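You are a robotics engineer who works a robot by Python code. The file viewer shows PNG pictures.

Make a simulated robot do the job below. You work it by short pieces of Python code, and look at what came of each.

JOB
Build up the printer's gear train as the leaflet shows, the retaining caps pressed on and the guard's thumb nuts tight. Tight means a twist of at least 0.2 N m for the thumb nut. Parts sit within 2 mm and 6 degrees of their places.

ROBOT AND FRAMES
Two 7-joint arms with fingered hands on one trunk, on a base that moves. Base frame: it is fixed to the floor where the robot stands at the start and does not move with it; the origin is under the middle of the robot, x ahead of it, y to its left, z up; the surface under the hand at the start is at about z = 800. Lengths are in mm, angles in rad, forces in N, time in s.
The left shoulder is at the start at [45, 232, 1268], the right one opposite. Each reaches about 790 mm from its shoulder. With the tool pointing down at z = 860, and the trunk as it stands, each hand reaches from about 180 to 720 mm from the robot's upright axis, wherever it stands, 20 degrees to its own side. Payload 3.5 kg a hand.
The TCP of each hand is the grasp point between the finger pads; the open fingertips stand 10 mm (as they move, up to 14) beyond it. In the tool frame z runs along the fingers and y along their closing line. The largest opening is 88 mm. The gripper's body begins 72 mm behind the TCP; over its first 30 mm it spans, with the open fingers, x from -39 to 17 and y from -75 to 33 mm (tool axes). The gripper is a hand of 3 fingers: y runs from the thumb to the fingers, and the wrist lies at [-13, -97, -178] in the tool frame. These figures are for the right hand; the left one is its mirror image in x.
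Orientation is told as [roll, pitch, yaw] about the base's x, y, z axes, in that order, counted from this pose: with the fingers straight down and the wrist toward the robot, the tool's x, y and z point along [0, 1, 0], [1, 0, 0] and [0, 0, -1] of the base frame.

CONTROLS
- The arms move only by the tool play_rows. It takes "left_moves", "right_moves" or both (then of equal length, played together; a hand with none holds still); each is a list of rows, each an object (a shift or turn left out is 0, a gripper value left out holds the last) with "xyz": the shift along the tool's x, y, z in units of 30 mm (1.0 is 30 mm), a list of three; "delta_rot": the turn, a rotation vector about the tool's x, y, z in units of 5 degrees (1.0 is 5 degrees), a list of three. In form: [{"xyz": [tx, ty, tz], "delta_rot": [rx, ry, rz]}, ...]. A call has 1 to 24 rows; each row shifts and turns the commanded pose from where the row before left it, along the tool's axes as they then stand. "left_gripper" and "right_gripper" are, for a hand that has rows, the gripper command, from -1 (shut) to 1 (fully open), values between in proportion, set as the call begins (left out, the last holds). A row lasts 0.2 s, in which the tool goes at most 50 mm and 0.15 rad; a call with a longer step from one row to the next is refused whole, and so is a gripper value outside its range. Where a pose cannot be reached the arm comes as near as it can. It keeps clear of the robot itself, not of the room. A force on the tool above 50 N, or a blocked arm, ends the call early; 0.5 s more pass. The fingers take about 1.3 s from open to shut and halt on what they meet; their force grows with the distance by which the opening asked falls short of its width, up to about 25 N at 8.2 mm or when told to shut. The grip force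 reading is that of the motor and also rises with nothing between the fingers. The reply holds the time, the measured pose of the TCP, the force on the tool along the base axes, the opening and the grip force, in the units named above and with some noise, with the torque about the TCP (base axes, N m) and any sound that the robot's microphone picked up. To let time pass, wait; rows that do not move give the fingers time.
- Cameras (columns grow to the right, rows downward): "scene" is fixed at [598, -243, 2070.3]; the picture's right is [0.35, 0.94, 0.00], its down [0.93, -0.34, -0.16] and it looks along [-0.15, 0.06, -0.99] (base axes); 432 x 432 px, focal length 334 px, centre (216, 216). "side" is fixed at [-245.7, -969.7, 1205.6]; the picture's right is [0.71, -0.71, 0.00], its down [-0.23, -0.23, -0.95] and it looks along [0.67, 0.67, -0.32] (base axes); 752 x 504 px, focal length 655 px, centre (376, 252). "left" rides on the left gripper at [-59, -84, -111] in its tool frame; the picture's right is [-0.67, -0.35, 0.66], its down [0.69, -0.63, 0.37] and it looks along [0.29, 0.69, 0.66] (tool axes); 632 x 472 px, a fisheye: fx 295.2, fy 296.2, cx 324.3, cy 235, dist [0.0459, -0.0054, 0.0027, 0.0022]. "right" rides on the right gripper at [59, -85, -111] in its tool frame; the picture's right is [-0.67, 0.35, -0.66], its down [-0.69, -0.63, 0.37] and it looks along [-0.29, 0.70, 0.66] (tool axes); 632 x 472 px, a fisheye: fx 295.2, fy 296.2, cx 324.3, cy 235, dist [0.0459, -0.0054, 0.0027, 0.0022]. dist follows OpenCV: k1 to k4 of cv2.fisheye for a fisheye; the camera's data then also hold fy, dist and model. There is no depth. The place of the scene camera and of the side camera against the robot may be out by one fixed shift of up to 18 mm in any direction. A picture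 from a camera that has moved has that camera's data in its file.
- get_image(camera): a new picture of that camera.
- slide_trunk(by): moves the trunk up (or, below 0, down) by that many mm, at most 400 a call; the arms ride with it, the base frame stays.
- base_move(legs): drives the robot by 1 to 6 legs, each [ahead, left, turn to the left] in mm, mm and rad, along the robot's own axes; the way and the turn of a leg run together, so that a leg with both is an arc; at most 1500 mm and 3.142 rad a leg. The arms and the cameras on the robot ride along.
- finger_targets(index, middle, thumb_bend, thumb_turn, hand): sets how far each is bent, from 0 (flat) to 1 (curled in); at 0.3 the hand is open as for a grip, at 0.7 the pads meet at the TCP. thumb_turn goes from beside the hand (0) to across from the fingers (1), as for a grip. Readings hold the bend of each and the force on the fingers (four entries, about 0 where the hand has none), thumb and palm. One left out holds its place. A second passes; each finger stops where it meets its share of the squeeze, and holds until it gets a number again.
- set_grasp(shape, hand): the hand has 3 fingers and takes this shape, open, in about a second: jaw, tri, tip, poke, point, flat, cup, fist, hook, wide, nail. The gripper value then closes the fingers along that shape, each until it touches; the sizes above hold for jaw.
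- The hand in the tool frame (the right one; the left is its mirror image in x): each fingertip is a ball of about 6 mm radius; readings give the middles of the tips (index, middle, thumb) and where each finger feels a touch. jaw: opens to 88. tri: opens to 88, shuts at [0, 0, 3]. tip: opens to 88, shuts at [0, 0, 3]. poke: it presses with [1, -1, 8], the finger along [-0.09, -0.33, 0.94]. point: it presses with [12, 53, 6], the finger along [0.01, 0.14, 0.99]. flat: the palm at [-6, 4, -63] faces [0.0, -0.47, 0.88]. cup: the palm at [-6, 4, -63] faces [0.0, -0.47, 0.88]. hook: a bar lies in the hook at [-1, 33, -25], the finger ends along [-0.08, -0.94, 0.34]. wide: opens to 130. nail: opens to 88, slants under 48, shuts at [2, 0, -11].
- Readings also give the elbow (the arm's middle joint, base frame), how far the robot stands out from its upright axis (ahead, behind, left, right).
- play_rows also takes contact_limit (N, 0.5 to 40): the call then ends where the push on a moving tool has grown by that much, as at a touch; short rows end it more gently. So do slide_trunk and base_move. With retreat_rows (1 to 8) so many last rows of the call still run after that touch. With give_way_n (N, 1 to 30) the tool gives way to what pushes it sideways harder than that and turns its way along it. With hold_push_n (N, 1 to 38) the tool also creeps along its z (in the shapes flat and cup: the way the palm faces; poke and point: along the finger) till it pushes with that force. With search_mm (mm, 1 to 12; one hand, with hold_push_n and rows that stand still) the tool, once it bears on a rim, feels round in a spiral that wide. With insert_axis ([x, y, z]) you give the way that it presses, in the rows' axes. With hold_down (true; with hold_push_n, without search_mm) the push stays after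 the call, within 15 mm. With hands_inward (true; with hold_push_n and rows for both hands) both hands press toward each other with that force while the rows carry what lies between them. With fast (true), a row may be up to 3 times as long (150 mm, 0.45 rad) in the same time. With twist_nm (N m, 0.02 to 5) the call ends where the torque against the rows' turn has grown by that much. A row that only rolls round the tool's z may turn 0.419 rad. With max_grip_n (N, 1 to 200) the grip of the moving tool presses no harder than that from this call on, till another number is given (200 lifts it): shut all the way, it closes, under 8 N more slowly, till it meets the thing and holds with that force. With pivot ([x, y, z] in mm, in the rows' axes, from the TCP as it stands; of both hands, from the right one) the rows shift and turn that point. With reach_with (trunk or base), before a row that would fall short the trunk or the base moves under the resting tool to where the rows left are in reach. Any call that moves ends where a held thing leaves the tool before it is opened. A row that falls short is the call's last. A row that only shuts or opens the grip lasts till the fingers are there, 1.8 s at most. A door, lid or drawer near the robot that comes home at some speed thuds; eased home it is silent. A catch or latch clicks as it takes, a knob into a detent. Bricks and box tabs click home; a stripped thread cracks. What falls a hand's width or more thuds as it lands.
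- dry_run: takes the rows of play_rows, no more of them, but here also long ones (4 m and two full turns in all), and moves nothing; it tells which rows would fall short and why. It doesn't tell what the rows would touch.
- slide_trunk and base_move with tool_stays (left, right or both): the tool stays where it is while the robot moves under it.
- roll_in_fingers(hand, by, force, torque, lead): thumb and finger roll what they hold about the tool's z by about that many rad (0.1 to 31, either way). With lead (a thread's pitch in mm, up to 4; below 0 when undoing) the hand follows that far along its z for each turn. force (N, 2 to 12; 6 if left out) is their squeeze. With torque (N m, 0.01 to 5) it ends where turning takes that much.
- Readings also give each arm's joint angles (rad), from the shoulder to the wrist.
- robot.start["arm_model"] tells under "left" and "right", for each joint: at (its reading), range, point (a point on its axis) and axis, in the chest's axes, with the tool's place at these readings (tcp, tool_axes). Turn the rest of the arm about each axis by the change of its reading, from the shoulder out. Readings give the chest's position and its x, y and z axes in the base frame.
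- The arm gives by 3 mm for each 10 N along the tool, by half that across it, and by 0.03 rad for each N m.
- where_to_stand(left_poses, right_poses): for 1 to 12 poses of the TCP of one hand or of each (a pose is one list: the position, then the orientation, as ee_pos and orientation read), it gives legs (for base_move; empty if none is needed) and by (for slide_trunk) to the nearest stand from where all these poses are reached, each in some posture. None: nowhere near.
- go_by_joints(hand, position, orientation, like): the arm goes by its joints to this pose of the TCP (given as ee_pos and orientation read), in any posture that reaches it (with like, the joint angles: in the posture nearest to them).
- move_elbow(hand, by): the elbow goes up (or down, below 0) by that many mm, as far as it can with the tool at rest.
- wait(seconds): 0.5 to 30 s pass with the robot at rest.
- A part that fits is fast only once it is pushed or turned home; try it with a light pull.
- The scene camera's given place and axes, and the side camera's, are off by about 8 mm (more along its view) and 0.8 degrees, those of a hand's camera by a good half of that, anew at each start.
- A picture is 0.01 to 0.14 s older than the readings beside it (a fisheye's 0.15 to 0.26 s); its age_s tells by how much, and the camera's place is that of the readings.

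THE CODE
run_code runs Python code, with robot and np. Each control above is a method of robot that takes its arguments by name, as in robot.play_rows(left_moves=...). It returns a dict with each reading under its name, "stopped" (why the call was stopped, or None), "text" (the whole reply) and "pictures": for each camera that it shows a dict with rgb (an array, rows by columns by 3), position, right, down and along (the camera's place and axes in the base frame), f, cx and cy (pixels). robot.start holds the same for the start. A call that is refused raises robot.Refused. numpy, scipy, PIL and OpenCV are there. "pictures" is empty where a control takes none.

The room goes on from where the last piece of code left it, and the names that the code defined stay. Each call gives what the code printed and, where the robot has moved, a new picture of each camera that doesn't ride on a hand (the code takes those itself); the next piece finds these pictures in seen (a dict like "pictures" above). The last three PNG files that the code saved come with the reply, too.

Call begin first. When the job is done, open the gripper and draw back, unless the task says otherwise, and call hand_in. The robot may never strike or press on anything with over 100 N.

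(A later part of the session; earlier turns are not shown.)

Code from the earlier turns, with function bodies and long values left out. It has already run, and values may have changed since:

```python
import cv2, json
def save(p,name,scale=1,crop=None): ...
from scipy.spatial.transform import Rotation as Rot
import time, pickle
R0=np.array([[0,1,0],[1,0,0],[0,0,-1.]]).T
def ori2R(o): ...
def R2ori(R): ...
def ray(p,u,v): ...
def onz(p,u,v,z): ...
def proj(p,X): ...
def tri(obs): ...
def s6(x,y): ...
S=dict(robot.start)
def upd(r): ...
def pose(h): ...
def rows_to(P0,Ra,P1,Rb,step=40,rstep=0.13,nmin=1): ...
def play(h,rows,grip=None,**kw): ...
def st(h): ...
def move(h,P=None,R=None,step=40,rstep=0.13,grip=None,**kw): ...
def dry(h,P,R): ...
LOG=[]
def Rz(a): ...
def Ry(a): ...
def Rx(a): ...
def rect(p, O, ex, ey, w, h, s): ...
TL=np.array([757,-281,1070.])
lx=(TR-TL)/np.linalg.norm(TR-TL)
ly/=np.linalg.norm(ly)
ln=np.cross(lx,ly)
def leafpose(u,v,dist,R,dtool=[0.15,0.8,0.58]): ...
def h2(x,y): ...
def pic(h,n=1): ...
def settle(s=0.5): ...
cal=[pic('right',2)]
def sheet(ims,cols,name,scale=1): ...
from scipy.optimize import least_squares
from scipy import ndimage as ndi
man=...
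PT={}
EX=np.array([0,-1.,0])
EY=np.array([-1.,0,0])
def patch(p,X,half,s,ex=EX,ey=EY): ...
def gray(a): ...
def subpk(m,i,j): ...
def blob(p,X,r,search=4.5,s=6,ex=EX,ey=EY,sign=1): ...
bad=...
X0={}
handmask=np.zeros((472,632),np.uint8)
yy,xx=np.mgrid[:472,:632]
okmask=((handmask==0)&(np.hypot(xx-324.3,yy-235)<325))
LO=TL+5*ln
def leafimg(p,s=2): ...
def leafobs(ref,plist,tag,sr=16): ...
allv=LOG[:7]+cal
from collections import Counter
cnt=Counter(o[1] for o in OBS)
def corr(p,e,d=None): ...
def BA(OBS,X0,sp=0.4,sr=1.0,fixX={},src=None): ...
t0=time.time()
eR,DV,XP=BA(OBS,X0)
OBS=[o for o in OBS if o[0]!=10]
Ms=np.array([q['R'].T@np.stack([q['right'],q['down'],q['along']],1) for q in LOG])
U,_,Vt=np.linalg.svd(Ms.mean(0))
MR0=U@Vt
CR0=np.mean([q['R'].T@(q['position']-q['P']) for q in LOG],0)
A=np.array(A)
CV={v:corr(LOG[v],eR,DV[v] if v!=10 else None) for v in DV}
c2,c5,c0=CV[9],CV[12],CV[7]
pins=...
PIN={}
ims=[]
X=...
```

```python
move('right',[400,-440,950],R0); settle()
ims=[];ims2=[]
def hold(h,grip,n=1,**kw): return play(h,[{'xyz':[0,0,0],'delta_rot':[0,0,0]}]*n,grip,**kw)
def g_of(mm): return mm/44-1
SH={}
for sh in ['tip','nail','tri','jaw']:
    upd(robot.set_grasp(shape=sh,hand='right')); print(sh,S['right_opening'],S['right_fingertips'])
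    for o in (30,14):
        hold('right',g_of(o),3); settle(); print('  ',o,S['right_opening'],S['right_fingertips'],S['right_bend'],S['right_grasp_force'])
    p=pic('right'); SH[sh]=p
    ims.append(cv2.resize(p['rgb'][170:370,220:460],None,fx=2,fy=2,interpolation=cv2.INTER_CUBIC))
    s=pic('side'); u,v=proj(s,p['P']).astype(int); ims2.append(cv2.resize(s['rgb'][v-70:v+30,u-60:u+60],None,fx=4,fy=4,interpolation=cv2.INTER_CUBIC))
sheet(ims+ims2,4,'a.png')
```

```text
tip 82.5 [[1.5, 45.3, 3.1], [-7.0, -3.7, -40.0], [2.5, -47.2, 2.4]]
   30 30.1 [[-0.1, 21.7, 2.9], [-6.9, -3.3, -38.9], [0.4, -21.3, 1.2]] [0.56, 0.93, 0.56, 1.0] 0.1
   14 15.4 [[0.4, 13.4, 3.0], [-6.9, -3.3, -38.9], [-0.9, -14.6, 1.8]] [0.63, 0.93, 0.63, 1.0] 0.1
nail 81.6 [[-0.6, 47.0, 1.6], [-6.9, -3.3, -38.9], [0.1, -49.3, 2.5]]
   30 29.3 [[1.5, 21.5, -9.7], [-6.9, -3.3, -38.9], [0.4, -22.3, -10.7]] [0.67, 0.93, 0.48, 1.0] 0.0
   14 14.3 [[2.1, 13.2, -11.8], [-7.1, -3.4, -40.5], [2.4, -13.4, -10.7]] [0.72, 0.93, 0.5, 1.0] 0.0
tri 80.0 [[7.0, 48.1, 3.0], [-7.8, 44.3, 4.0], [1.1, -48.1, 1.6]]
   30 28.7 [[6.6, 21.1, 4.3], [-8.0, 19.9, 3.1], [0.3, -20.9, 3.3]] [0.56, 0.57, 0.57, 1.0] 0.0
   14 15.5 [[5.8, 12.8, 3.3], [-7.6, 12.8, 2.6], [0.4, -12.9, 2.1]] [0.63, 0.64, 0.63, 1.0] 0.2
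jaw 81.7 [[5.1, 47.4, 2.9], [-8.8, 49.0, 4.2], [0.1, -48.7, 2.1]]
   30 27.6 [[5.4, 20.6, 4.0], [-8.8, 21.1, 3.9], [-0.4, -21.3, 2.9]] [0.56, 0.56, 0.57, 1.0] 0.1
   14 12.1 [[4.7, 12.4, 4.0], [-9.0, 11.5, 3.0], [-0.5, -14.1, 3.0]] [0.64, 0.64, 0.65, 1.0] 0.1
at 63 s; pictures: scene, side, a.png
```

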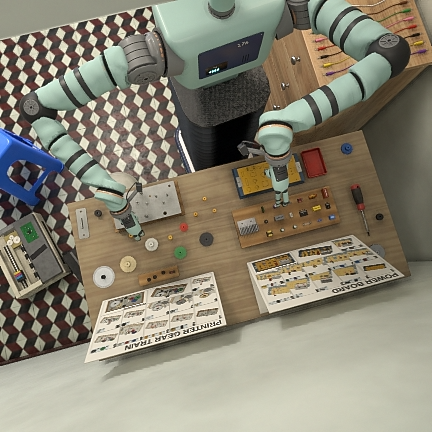

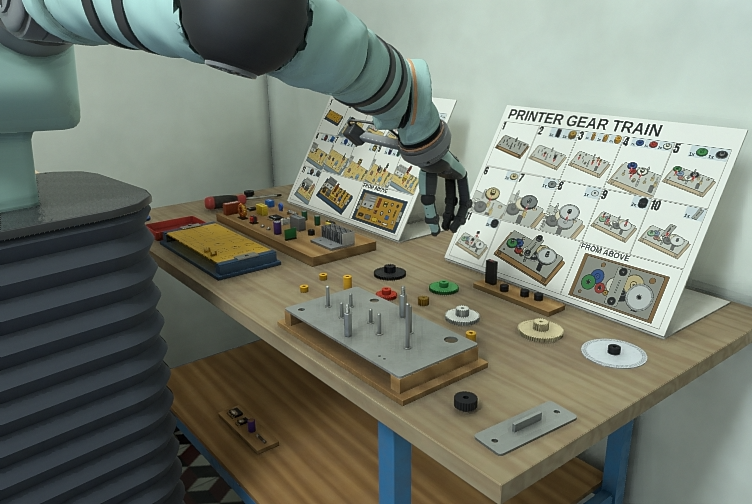

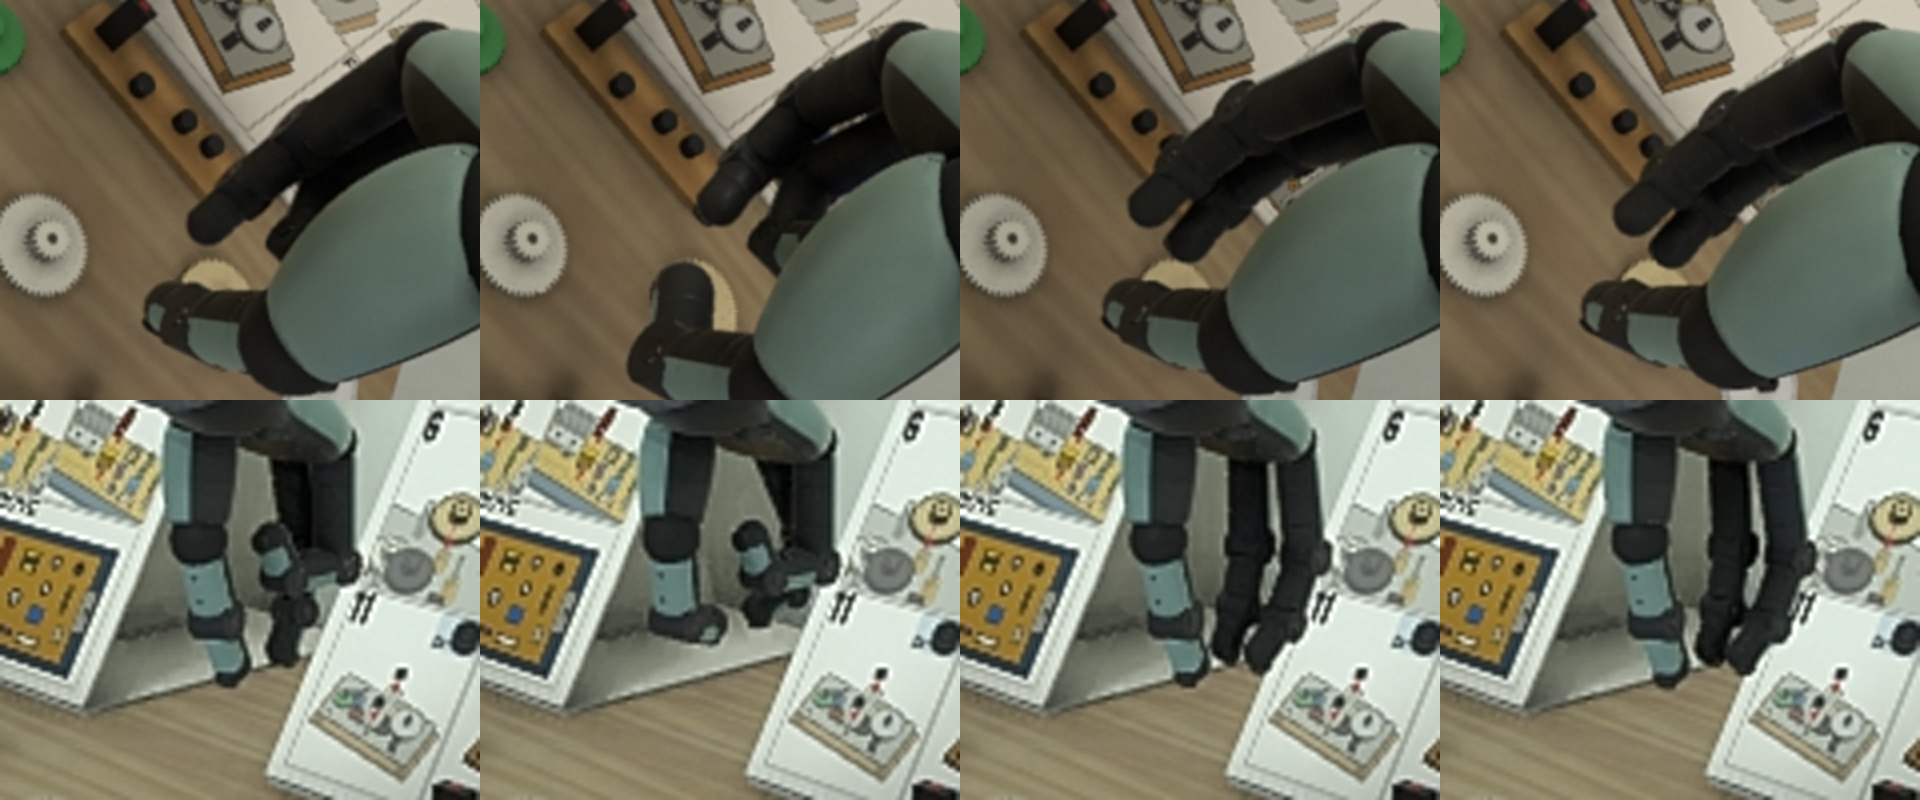

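```python
MOUNT={'right':(CR0,MR0,eR)}
def cam(p):
    h=p['h']; C0,M0,e=MOUNT[h]
    q=dict(p); M=np.stack([p['right'],p['down'],p['along']],1)
    pos=(np.array(p['position'])+p['P']+p['R']@C0)/2
    U,_,Vt=np.linalg.svd(M*0.5+0.5*p['R']@M0); M=U@Vt
    q['position']=pos; q['right'],q['down'],q['along']=M.T
    return corr(q,e)
upd(robot.set_grasp(shape='fist',hand='right'))
near=[]
for P,R in [([530,-470,900],Rz(20)@R0),([540,-520,890],Rz(45)@R0),([590,-470,930],Ry(25)@R0),([500,-440,890],Rz(-10)@R0),([500,-640,900],Rz(0)@Ry(10)@R0),([330,-700,910],Rz(0)@Ry(10)@R0),([330,-660,910],Rz(-30)@R0)]:
    t=dry('right',P,R).split('\n')[0]; print(t)
    if 'every' not in t: continue
    r=move('right',P,R)
    if r['stopped']: break
    settle(); st('right'); near.append(pic('right',3))
sheet(near,3,'a.png')
```

```text
every row is in reach
right t 66.8 pos [528.9, -467.8, 897.6] ori [-0.002, -0.001, 0.348] F [0.9, -0.1, 0.1] M [-0.02, -0.01, 0.01] open 0.0 gf 0.0 stop None
right hand would fall short: row 4 (row 4: the arm is stretched; short by 3.0 mm and 0.017 rad; the last pose is in reach with the trunk moved by -100.0 mm; with reach_with the robot looks for a place from which the rows are in reach)
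right hand would fall short: row 5 (row 5: the arm is stretched; short by 6.0 mm and 0.035 rad; the last pose is in reach with the trunk moved by -150.0 mm; with reach_with the robot looks for a place from which the rows are in reach)
every row is in reach
right t 68.9 pos [500.3, -440.2, 890.3] ori [0.006, -0.003, -0.17] F [-0.6, -0.4, -0.2] M [0.01, 0.0, -0.02] open 0.0 gf 0.2 stop None
every row is in reach
right t 71.3 pos [503.4, -638.5, 898.6] ori [-0.002, 0.173, -0.009] F [-0.8, -0.1, 0.5] M [0.04, -0.01, 0.0] open 0.0 gf 0.1 stop None
every row is in reach
right t 73.4 pos [329.0, -698.4, 913.8] ori [0.002, 0.178, 0.001] F [0.2, -0.6, 1.0] M [0.02, -0.03, -0.01] open 0.0 gf 0.0 stop None
every row is in reach
right t 75.3 pos [329.1, -659.7, 908.2] ori [0.002, 0.0, -0.522] F [-0.5, -0.5, -0.5] M [0.0, 0.01, 0.01] open 0.0 gf 0.0 stop None
at 75 s; pictures: scene, side, a.png
```

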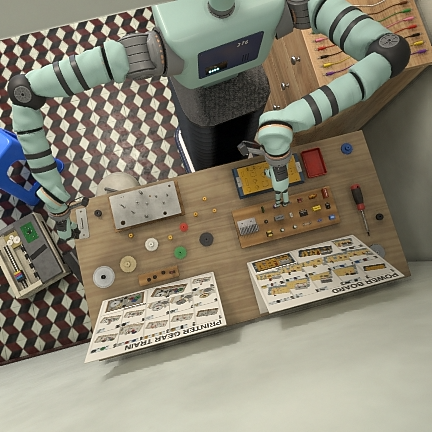

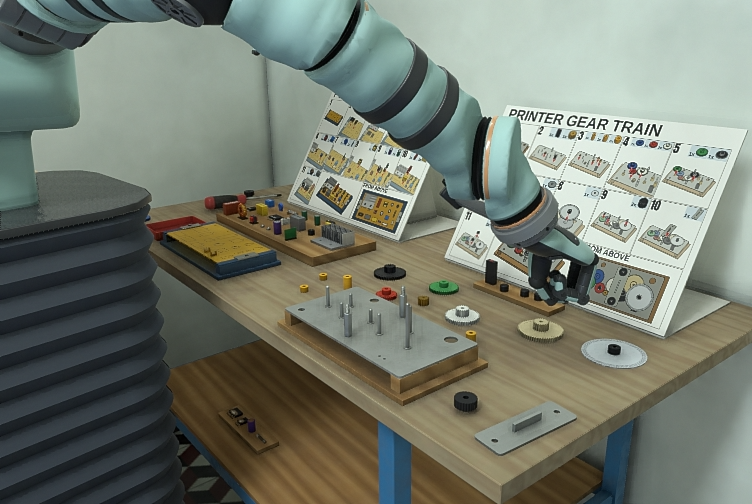

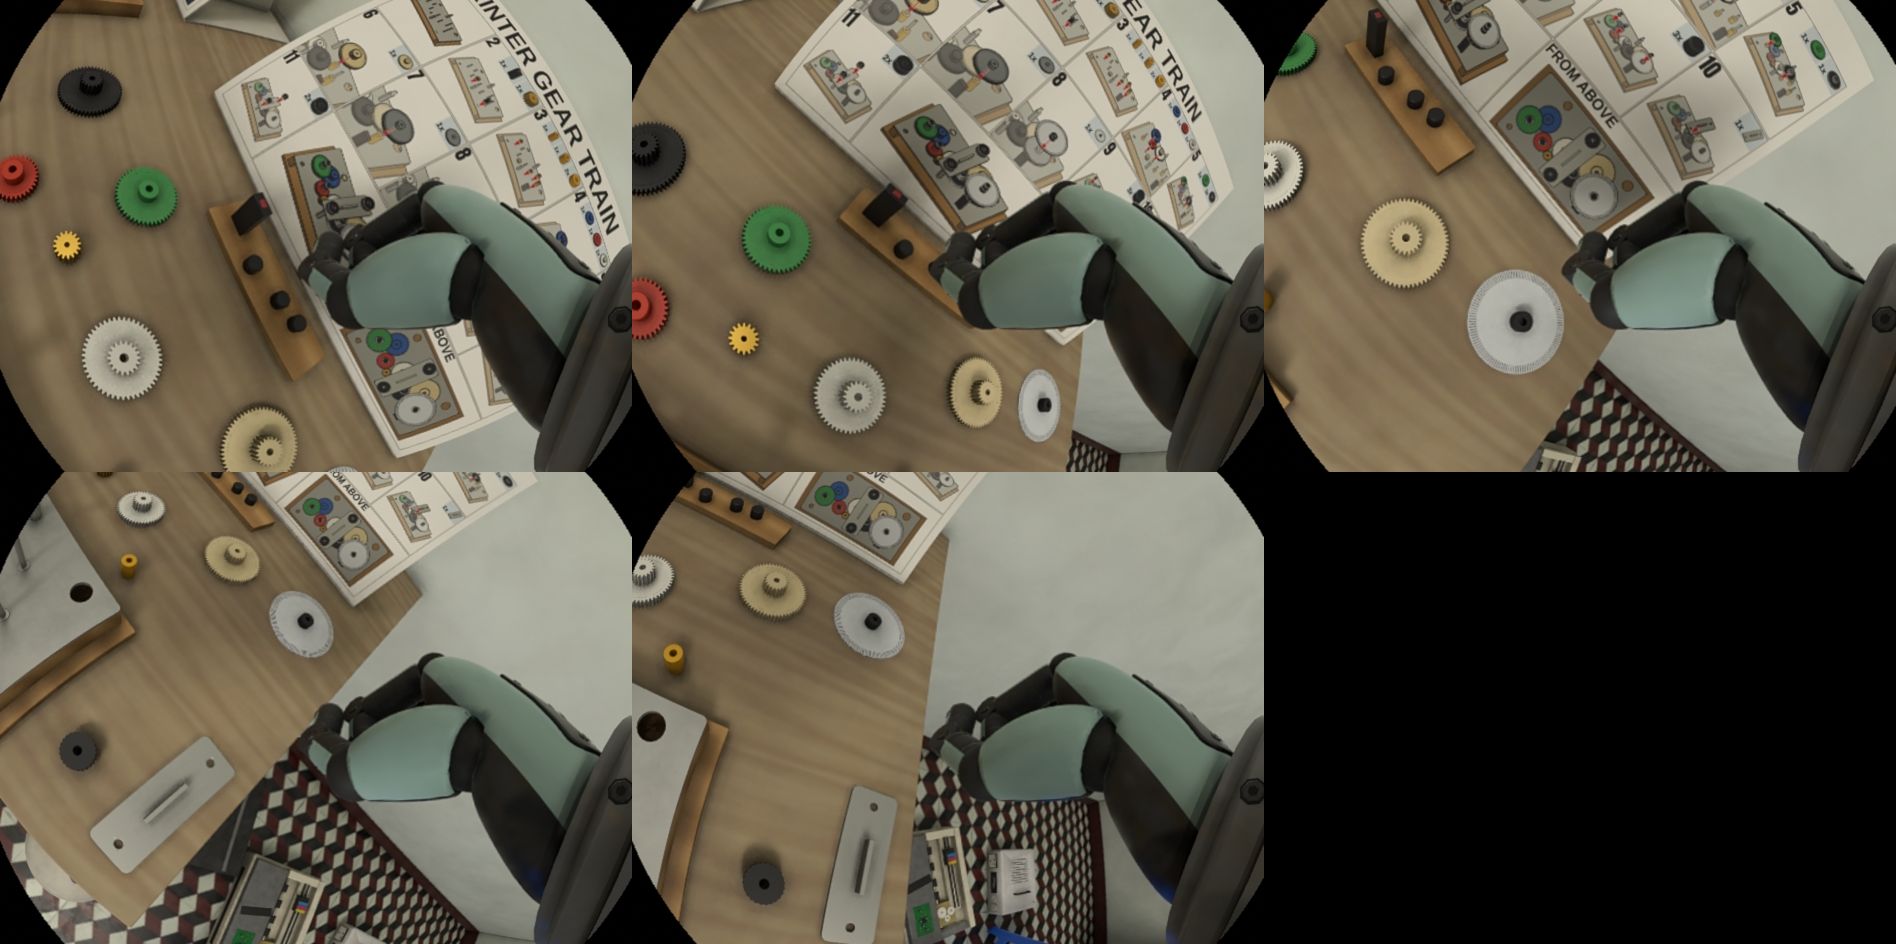

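```python
def gain(a,g=0.55): return (255*(np.asarray(a)/255.)**g).astype(np.uint8)
# fixed leaflet templates
LT=[]
for ref,tag in [(LOG[0],'La'),(LOG[4],'Lb')]:
    g0,m0=leafimg(ref); g0=cv2.GaussianBlur(g0,(0,0),1.5)
    mm=cv2.erode(m0.astype(np.uint8),np.ones((50,50),np.uint8),borderValue=0); mm[:45]=0;mm[-45:]=0;mm[:,:45]=0;mm[:,-45:]=0
    cs=cv2.goodFeaturesToTrack(g0,40,0.05,45,mask=mm,blockSize=15).reshape(-1,2).astype(int)
    for n,(x,y) in enumerate(cs):
        if f'{tag}{n}' in XP and cnt[f'{tag}{n}']>=5: LT.append((f'{tag}{n}',g0[y-22:y+23,x-22:x+23].copy()))
print(len(LT))
handmask=np.zeros((472,632),np.uint8)
cv2.fillPoly(handmask,[np.array([(280,325),(285,300),(305,270),(320,235),(345,210),(425,175),(520,200),(632,240),(632,472),(525,472),(460,335),(400,375),(340,370)])],1)
yy,xx=np.mgrid[:472,:632]; OKM={'right':((handmask==0)&(np.hypot(xx-324.3,yy-235)<325)),'left':((handmask[:,::-1]==0)&(np.hypot(xx-324.3,yy-235)<325))}
def vis(q,X,m=8):
    u,v=proj(q,X)
    if not(m<u<632-m and m<v<472-m): return False
    return OKM[q['h']][int(v)-m:int(v)+m,int(u)-m:int(u)+m].all()
HOLES={k:(XP[k],PT[k][1]) for k in ['s1','s2','spA','spB','spL','spM','red','green','brass']}
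def features(q,sr=12,search=3):
    out=[]
    for k,T in LT:
        X=XP[k]
        if not vis(q,X,14) or (X-q['position'])@ln/np.linalg.norm(X-q['position'])<0.35: continue
        g=gray(rect(q,X-(22+sr)/2*(lx+ly),lx,ly,(45+2*sr)/2+.01,(45+2*sr)/2+.01,2))
        c=cv2.matchTemplate(g,T,cv2.TM_CCOEFF_NORMED); i,j=np.unravel_index(c.argmax(),c.shape)
        if c[i,j]<0.85 or min(i,j)<1 or max(i,j)>2*sr-1: continue
        a,b=subpk(c,i,j); out.append((k,X,proj(q,X+(a-sr)/2*lx+(b-sr)/2*ly),1))
    for k,(X,r) in HOLES.items():
        d=X-q['position']
        if not vis(q,X) or -d[2]/np.linalg.norm(d)<0.55: continue
        b=blob(q,X,r,search=search)
        if b is not None and b[1]>8: out.append((k,X,b[0],1))
    return out
def loc(p,verbose=True,extra=[]):
    q=cam(p); F=features(q)+extra
    if len(F)<3:
        if verbose: print('loc: few features',len(F))
        q['d']=np.zeros(6); return q
    X=np.array([f[1] for f in F]); U=np.array([f[2] for f in F]); z=np.zeros(6)
    def f(d): return np.concatenate([((proj(corr(q,z,d),X)-U)/0.15).ravel(),d/np.array([.4,.4,.4,1,1,1])])
    s=least_squares(f,z,loss='soft_l1',f_scale=2); q2=corr(q,z,s.x); q2['d']=s.x
    if verbose: print('loc n',len(F),[f[0] for f in F if f[0][0]!='L'],'d',s.x,'med px',round(np.median(abs(f(s.x)[:-6]))*0.15,2))
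    return q2
N=[loc(p) for p in near]
def zoom(q,X,half=30,s=6,g=0.6,marks=[]):
    u,v=np.round(proj(q,X)).astype(int); a=np.pad(q['rgb'],((half*2,)*2,(half*2,)*2,(0,0)))[v+half:v+3*half,u+half:u+3*half]
    im=cv2.resize(gain(a,g),None,fx=s,fy=s,interpolation=cv2.INTER_CUBIC)
    for m in marks:
        for a in np.atleast_2d(proj(q,m)):
            x,y=(a-[u-half,v-half]+0.5)*s-0.5; cv2.circle(im,(int(round(x*4)),int(round(y*4))),4,(255,0,0),-1,cv2.LINE_AA,2)
    return im
print(tri([(N[0],263,203),(N[1],897-632,194),(N[2],1378-1264,14)]))
Xs=tri([(N[0],263,203),(N[1],897-632,194),(N[2],1378-1264,14)])[0]
sheet([zoom(q,Xs-[0,0,15],35,7) for q in (N[0],N[1],N[2],CV[1],CV[12],CV[14])],3,'a.png')
```

```text
65
loc n 33 ['green', 'brass'] d [ 0.88  1.13 -0.22  0.61 -0.88  0.83] med px 0.05
loc n 31 ['green', 'brass'] d [ 0.56  0.88 -0.41  0.74 -0.43 -0.98] med px 0.05
loc n 30 [] d [ 0.39  0.53 -0.95 -0.7   1.6   0.3 ] med px 0.11
loc n 12 ['spM'] d [ 0.71 -0.1  -1.01  0.17 -1.15  3.3 ] med px 0.06
loc n 13 ['spM'] d [-0.58 -1.2  -0.41  0.41 -0.26  3.43] med px 0.08
(array([ 575.41, -401.21,  847.66]), [array([0.2, 0. ]), array([ 0.2, -0.5]), array([-0.4,  0.5])])
at 75 s; pictures: a.png
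```

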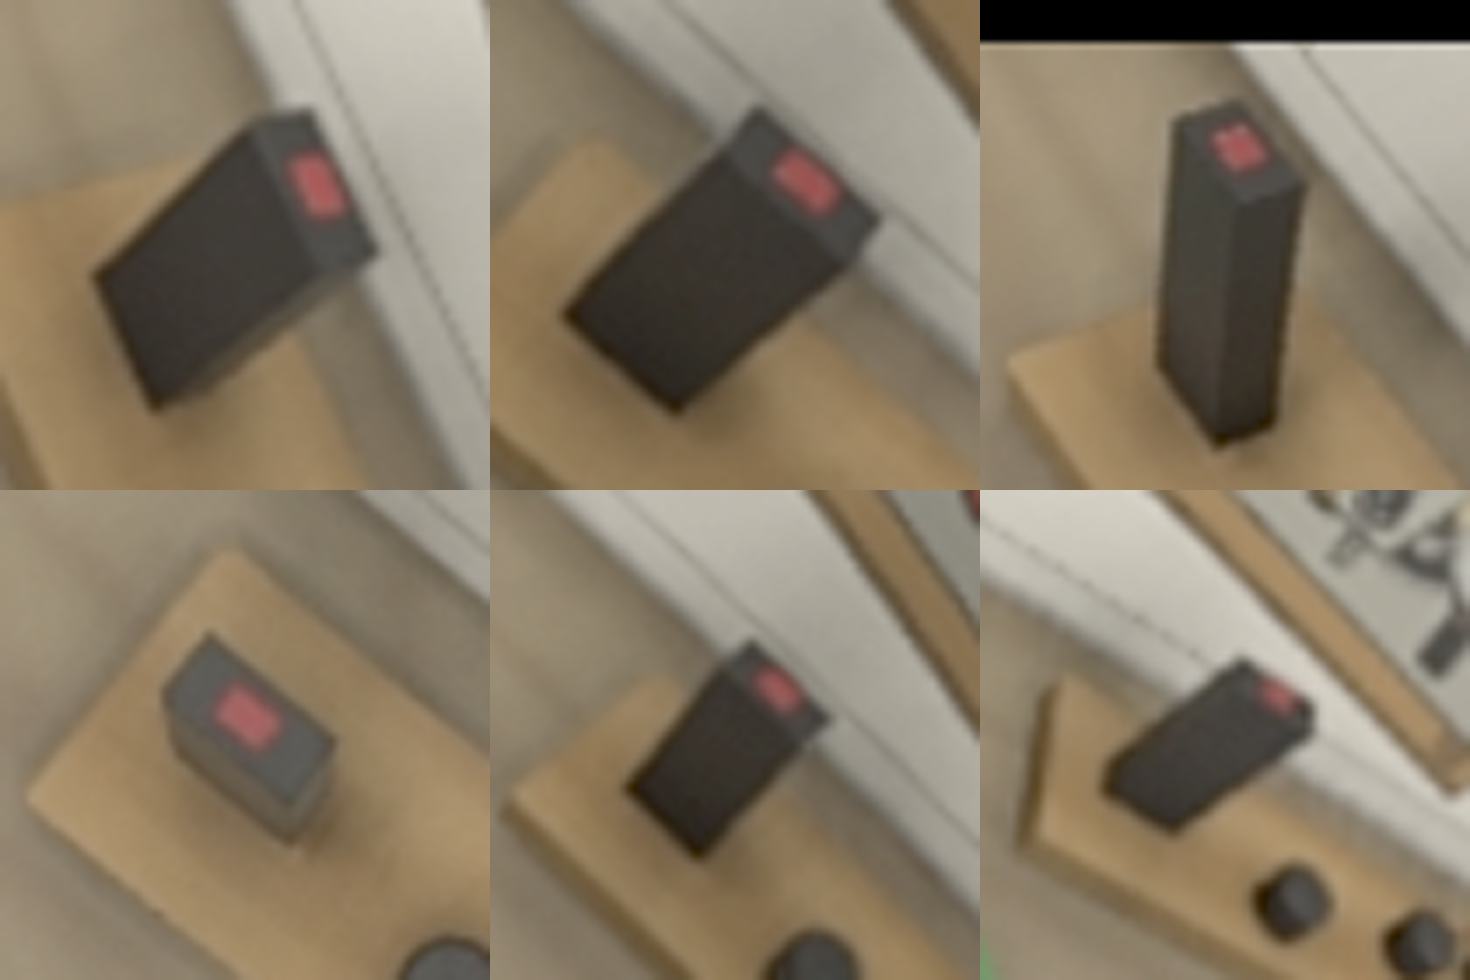

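```python
def unz(q,X,half,s,x,y):
    u,v=np.round(proj(q,X)).astype(int); W=2*half*s; x%=W; y%=W
    return (q,u-half+(x+0.5)/s-0.5,v-half+(y+0.5)/s-0.5)
Z=lambda q,x,y: unz(q,Xs-[0,0,15],35,7,x,y)
cs={'tNL':[Z(N[0],250,122),Z(N[2],1172,120),Z(CV[1],161,690)],'tFL':[Z(N[0],307,106),Z(N[1],757,105),Z(N[2],1238,98),Z(CV[1],209,630)],'tFR':[Z(N[0],380,251),Z(N[1],882,217),Z(N[2],1308,183),Z(CV[1],338,740)],'bNL':[Z(N[0],92,277),Z(N[1],563,315),Z(N[2],1156,366)],'bNR':[Z(N[0],155,412),Z(N[1],678,416),Z(N[2],1218,449),Z(CV[1],293,846)]}
for k,o in cs.items(): print(k,*tri(o))
PART={}
for k,o in {'cap1':[(N[0],253,264),(N[1],904-632,249),(N[2],1386-1264,75)],'cap2':[(N[0],280,300),(N[2],1416-1264,99)],'cap3':[(N[0],297,323),(N[2],1436-1264,117)],
 'white':[(N[0],124,358),(N[1],858-632,397)],'beige':[(N[0],270,452),(N[1],987-632,392),(N[2],1406-1264,238)],'black':[(N[0],92,78),(N[1],644-632,145),(CV[12],*h2(399,149))],'disc':[(N[2],1523-1264,322),(N[3],307,620-472),(N[4],874-632,619-472),(N[1],1046-632,405)],
 'nut':[(N[3],77,751-472),(N[4],764-632,884-472)],'gF':[(N[3],210,763-472),(N[4],874-632,807-472)],'gN':[(N[3],118,844-472),(N[4],850-632,928-472)]}.items():
    X,e=tri(o); PART[k]=X; print(k,X,e)
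ims=[zoom(N[0],PART['cap2'],35,7),zoom(N[2],PART['cap2'],35,7),zoom(N[2],PART['disc'],35,7),zoom(N[3],PART['disc'],35,7),zoom(N[4],PART['nut'],35,7),zoom(N[3],(PART['gF']+PART['gN'])/2,35,7),zoom(N[0],XP['brass'],35,7),zoom(N[4],PART['beige'],35,7),zoom(CV[9],PIN['motor'],35,7)]
sheet(ims,3,'a.png')
```

```text
tNL [ 572.64 -391.86  846.46] [array([-0.2, -0.2]), array([ 0.3, -0. ]), array([0. , 0.2])]
tFL [ 580.65 -392.72  846.59] [array([0.3, 0. ]), array([-0. , -0.4]), array([-0. ,  0.3]), array([-0.2,  0.2])]
tFR [ 578.82 -410.06  846.7 ] [array([0.1, 0.3]), array([ 0.4, -0.1]), array([-0.3,  0.2]), array([-0.3, -0.4])]
bNL [ 572.51 -392.26  808.8 ] [array([0.1, 0. ]), array([-0.2,  0.2]), array([ 0.1, -0.2])]
bNR [ 570.64 -409.46  808.84] [array([ 0., -0.]), array([0. , 0.1]), array([ 0.1, -0. ]), array([-0.1, -0. ])]
cap1 [ 564.57 -434.74  813.22] [array([0.1, 0.4]), array([-0.1, -0.3]), array([-0.1, -0.1])]
cap2 [ 569.17 -469.51  812.74] [array([ 0.2, -0.1]), array([-0.1,  0.2])]
cap3 [ 570.95 -492.8   812.64] [array([ 0., -0.]), array([-0.,  0.])]
white [ 449.67 -441.85  816.1 ] [array([-0.3,  0.2]), array([ 0.1, -0.3])]
beige [ 487.33 -548.22  816.55] [array([-0.6, -0.3]), array([ 0.4, -0.1]), array([0.1, 0.2])]
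black [ 506.44 -241.75  817.13] [array([-0.4,  0.4]), array([-0.2, -0.7]), array([ 0.3, -0. ])]
disc [ 498.73 -649.31  808.54] [array([-0.3, -0.4]), array([-0.3, -0.3]), array([0.2, 0.9]), array([ 0.5, -0.4])]
nut [ 263.77 -591.92  812.68] [array([-0.1,  0. ]), array([ 0. , -0.1])]
gF [ 323.65 -669.54  804.34] [array([-0.,  0.]), array([ 0., -0.])]
gN [ 233.31 -652.56  803.41] [array([-0.3,  0.2]), array([ 0.1, -0.4])]
at 75 s; pictures: a.png
```

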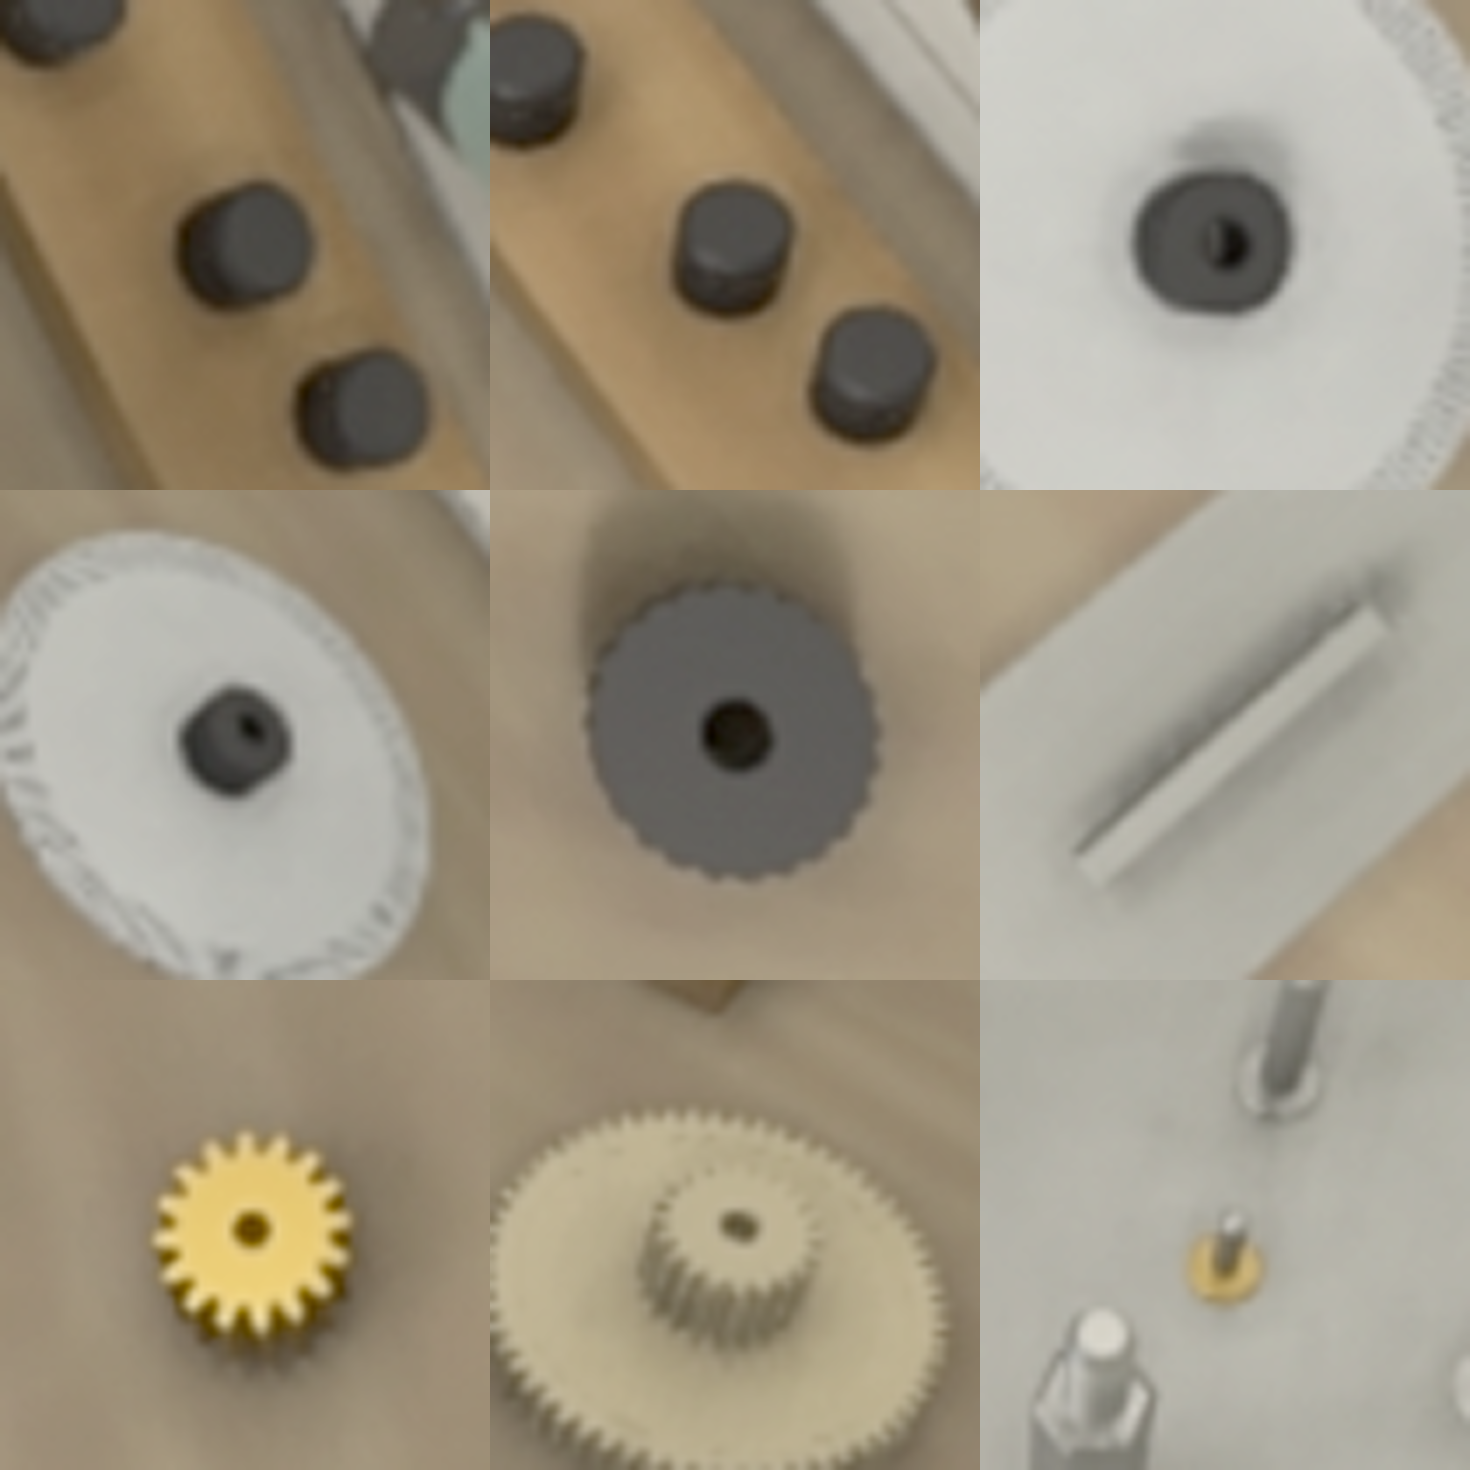

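```python
move('right',[330,-660,980],R0)
upd(robot.set_grasp(shape='fist',hand='left'))
lposes=[([430,-200,1000],Rz(-30)@R0),([430,-250,930],Rz(-30)@R0),([480,-300,930],Rz(-30)@R0),([400,-300,930],Rz(-60)@R0),([400,-320,930],Rz(-60)@Ry(20)@R0),([380,-250,930],Rz(-90)@R0),([450,-280,930],Rz(-90)@Ry(-20)@R0),([380,-300,930],Rz(0)@R0),([450,-250,940],Rz(-20)@Rx(-20)@R0),([340,-330,940],Rz(-40)@R0)]
for P,R in lposes: print(dry('left',P,R).split('\n')[0])
```

```text
every row is in reach
every row is in reach
left hand would fall short: row 9, 10 (row 9: the arm would meet the robot's body; short by 22.0 mm and 0.035 rad; no clear posture reaches the last pose from here; it does with the base 0.0 mm ahead and -100.0 to the left; with reach_with the robot looks for a place from which the rows are in reach)
every row is in reach
left hand would fall short: row 8, 9, 10 (row 8: the arm would meet the robot's body; short by 15.0 mm and 0.052 rad; no clear posture reaches the last pose from here; it does with the base 71.0 mm ahead and -71.0 to the left; with reach_with the robot looks for a place from which the rows are in reach)
every row is in reach
every row is in reach
left hand would fall short: row 8, 9, 10 (row 8: the arm would meet the robot's body; short by 22.0 mm and 0.0 rad; no clear posture reaches the last pose from here; it does with the base 0.0 mm ahead and -100.0 to the left; it does with the tool turned by [-0.524, 0.0, 0.0] rad about the base axes; with reach_with the robot looks for a place from which the rows are in reach)
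every row is in reach
left hand would fall short: row 10, 11 (row 10: the arm would meet the robot's body; short by 22.0 mm and 0.035 rad; no clear posture reaches the last pose from here; it does with the base -71.0 mm ahead and -71.0 to the left; it does with the tool turned by [-0.262, -0.017, 0.0] rad about the base axes; with reach_with the robot looks for a place from which the rows are in reach)
at 78 s; pictures: scene, side
```

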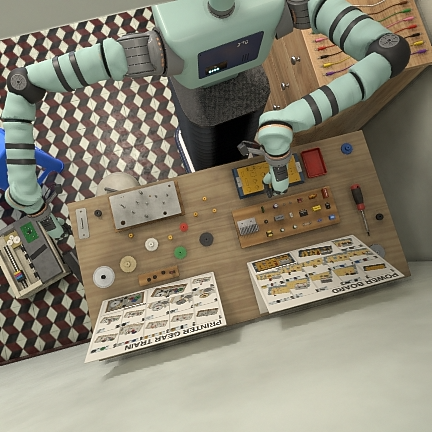

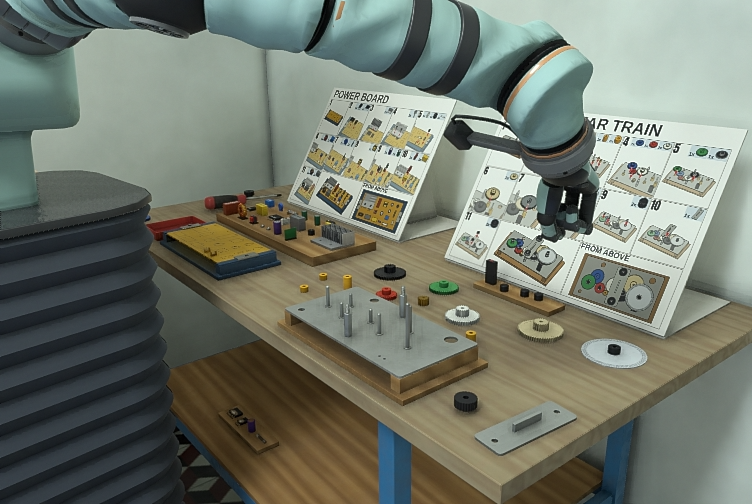

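```python
lposes=[([430,-200,1000],Rz(-30)@R0),([430,-250,930],Rz(-30)@R0),([450,-250,940],Rz(-20)@Rx(-20)@R0),([450,-170,930],Rz(0)@R0),([430,-200,950],Rz(-20)@Ry(20)@R0),([400,-300,930],Rz(-60)@R0),([380,-250,930],Rz(-90)@R0),([450,-280,930],Rz(-90)@Ry(-20)@R0)]
lcal=[]
for P,R in lposes:
    t=dry('left',P,R).split('\n')[0]
    if 'every' not in t: print(t); continue
    r=move('left',P,R)
    if r['stopped']: break
    settle(); st('left'); lcal.append(pic('left',2))
sheet(lcal,3,'a.png')
```

```text
left t 80.8 pos [431.1, -198.0, 998.3] ori [-0.001, 0.0, -0.525] F [-0.6, -0.4, 0.0] M [-0.01, 0.0, 0.02] open 0.0 gf 0.0 stop None
left t 82.9 pos [429.3, -248.9, 932.8] ori [-0.001, 0.0, -0.525] F [0.3, -0.1, 0.6] M [0.0, 0.03, -0.02] open 0.0 gf 0.1 stop None
left t 84.5 pos [446.6, -251.7, 940.4] ori [-0.349, 0.002, -0.347] F [-0.2, 0.3, 0.3] M [0.01, -0.04, -0.01] open 0.0 gf 0.1 stop None
left t 86.2 pos [451.1, -168.2, 930.3] ori [0.005, -0.003, 0.001] F [1.2, 0.2, -0.7] M [0.0, 0.02, 0.01] open 0.0 gf 0.2 stop None
left t 88.0 pos [429.9, -201.6, 949.3] ori [-0.01, 0.351, -0.354] F [-0.3, -0.4, -0.5] M [0.01, -0.01, 0.01] open 0.0 gf 0.1 stop None
left hand would fall short: row 6 (row 6: the arm would meet the robot's body; short by 7.0 mm and 0.052 rad; the last pose is in reach with the trunk moved by -50.0 mm; with reach_with the robot looks for a place from which the rows are in reach)
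left t 91.0 pos [381.2, -250.9, 930.1] ori [0.008, 0.003, -1.572] F [0.0, -0.9, -0.3] M [0.01, -0.01, -0.03] open 0.0 gf 0.2 stop None
left t 93.2 pos [452.5, -279.3, 928.8] ori [-0.001, -0.35, -1.574] F [-0.1, 0.0, 0.4] M [0.0, -0.04, -0.02] open 0.0 gf 0.1 stop None
at 93 s; pictures: scene, side, a.png
```

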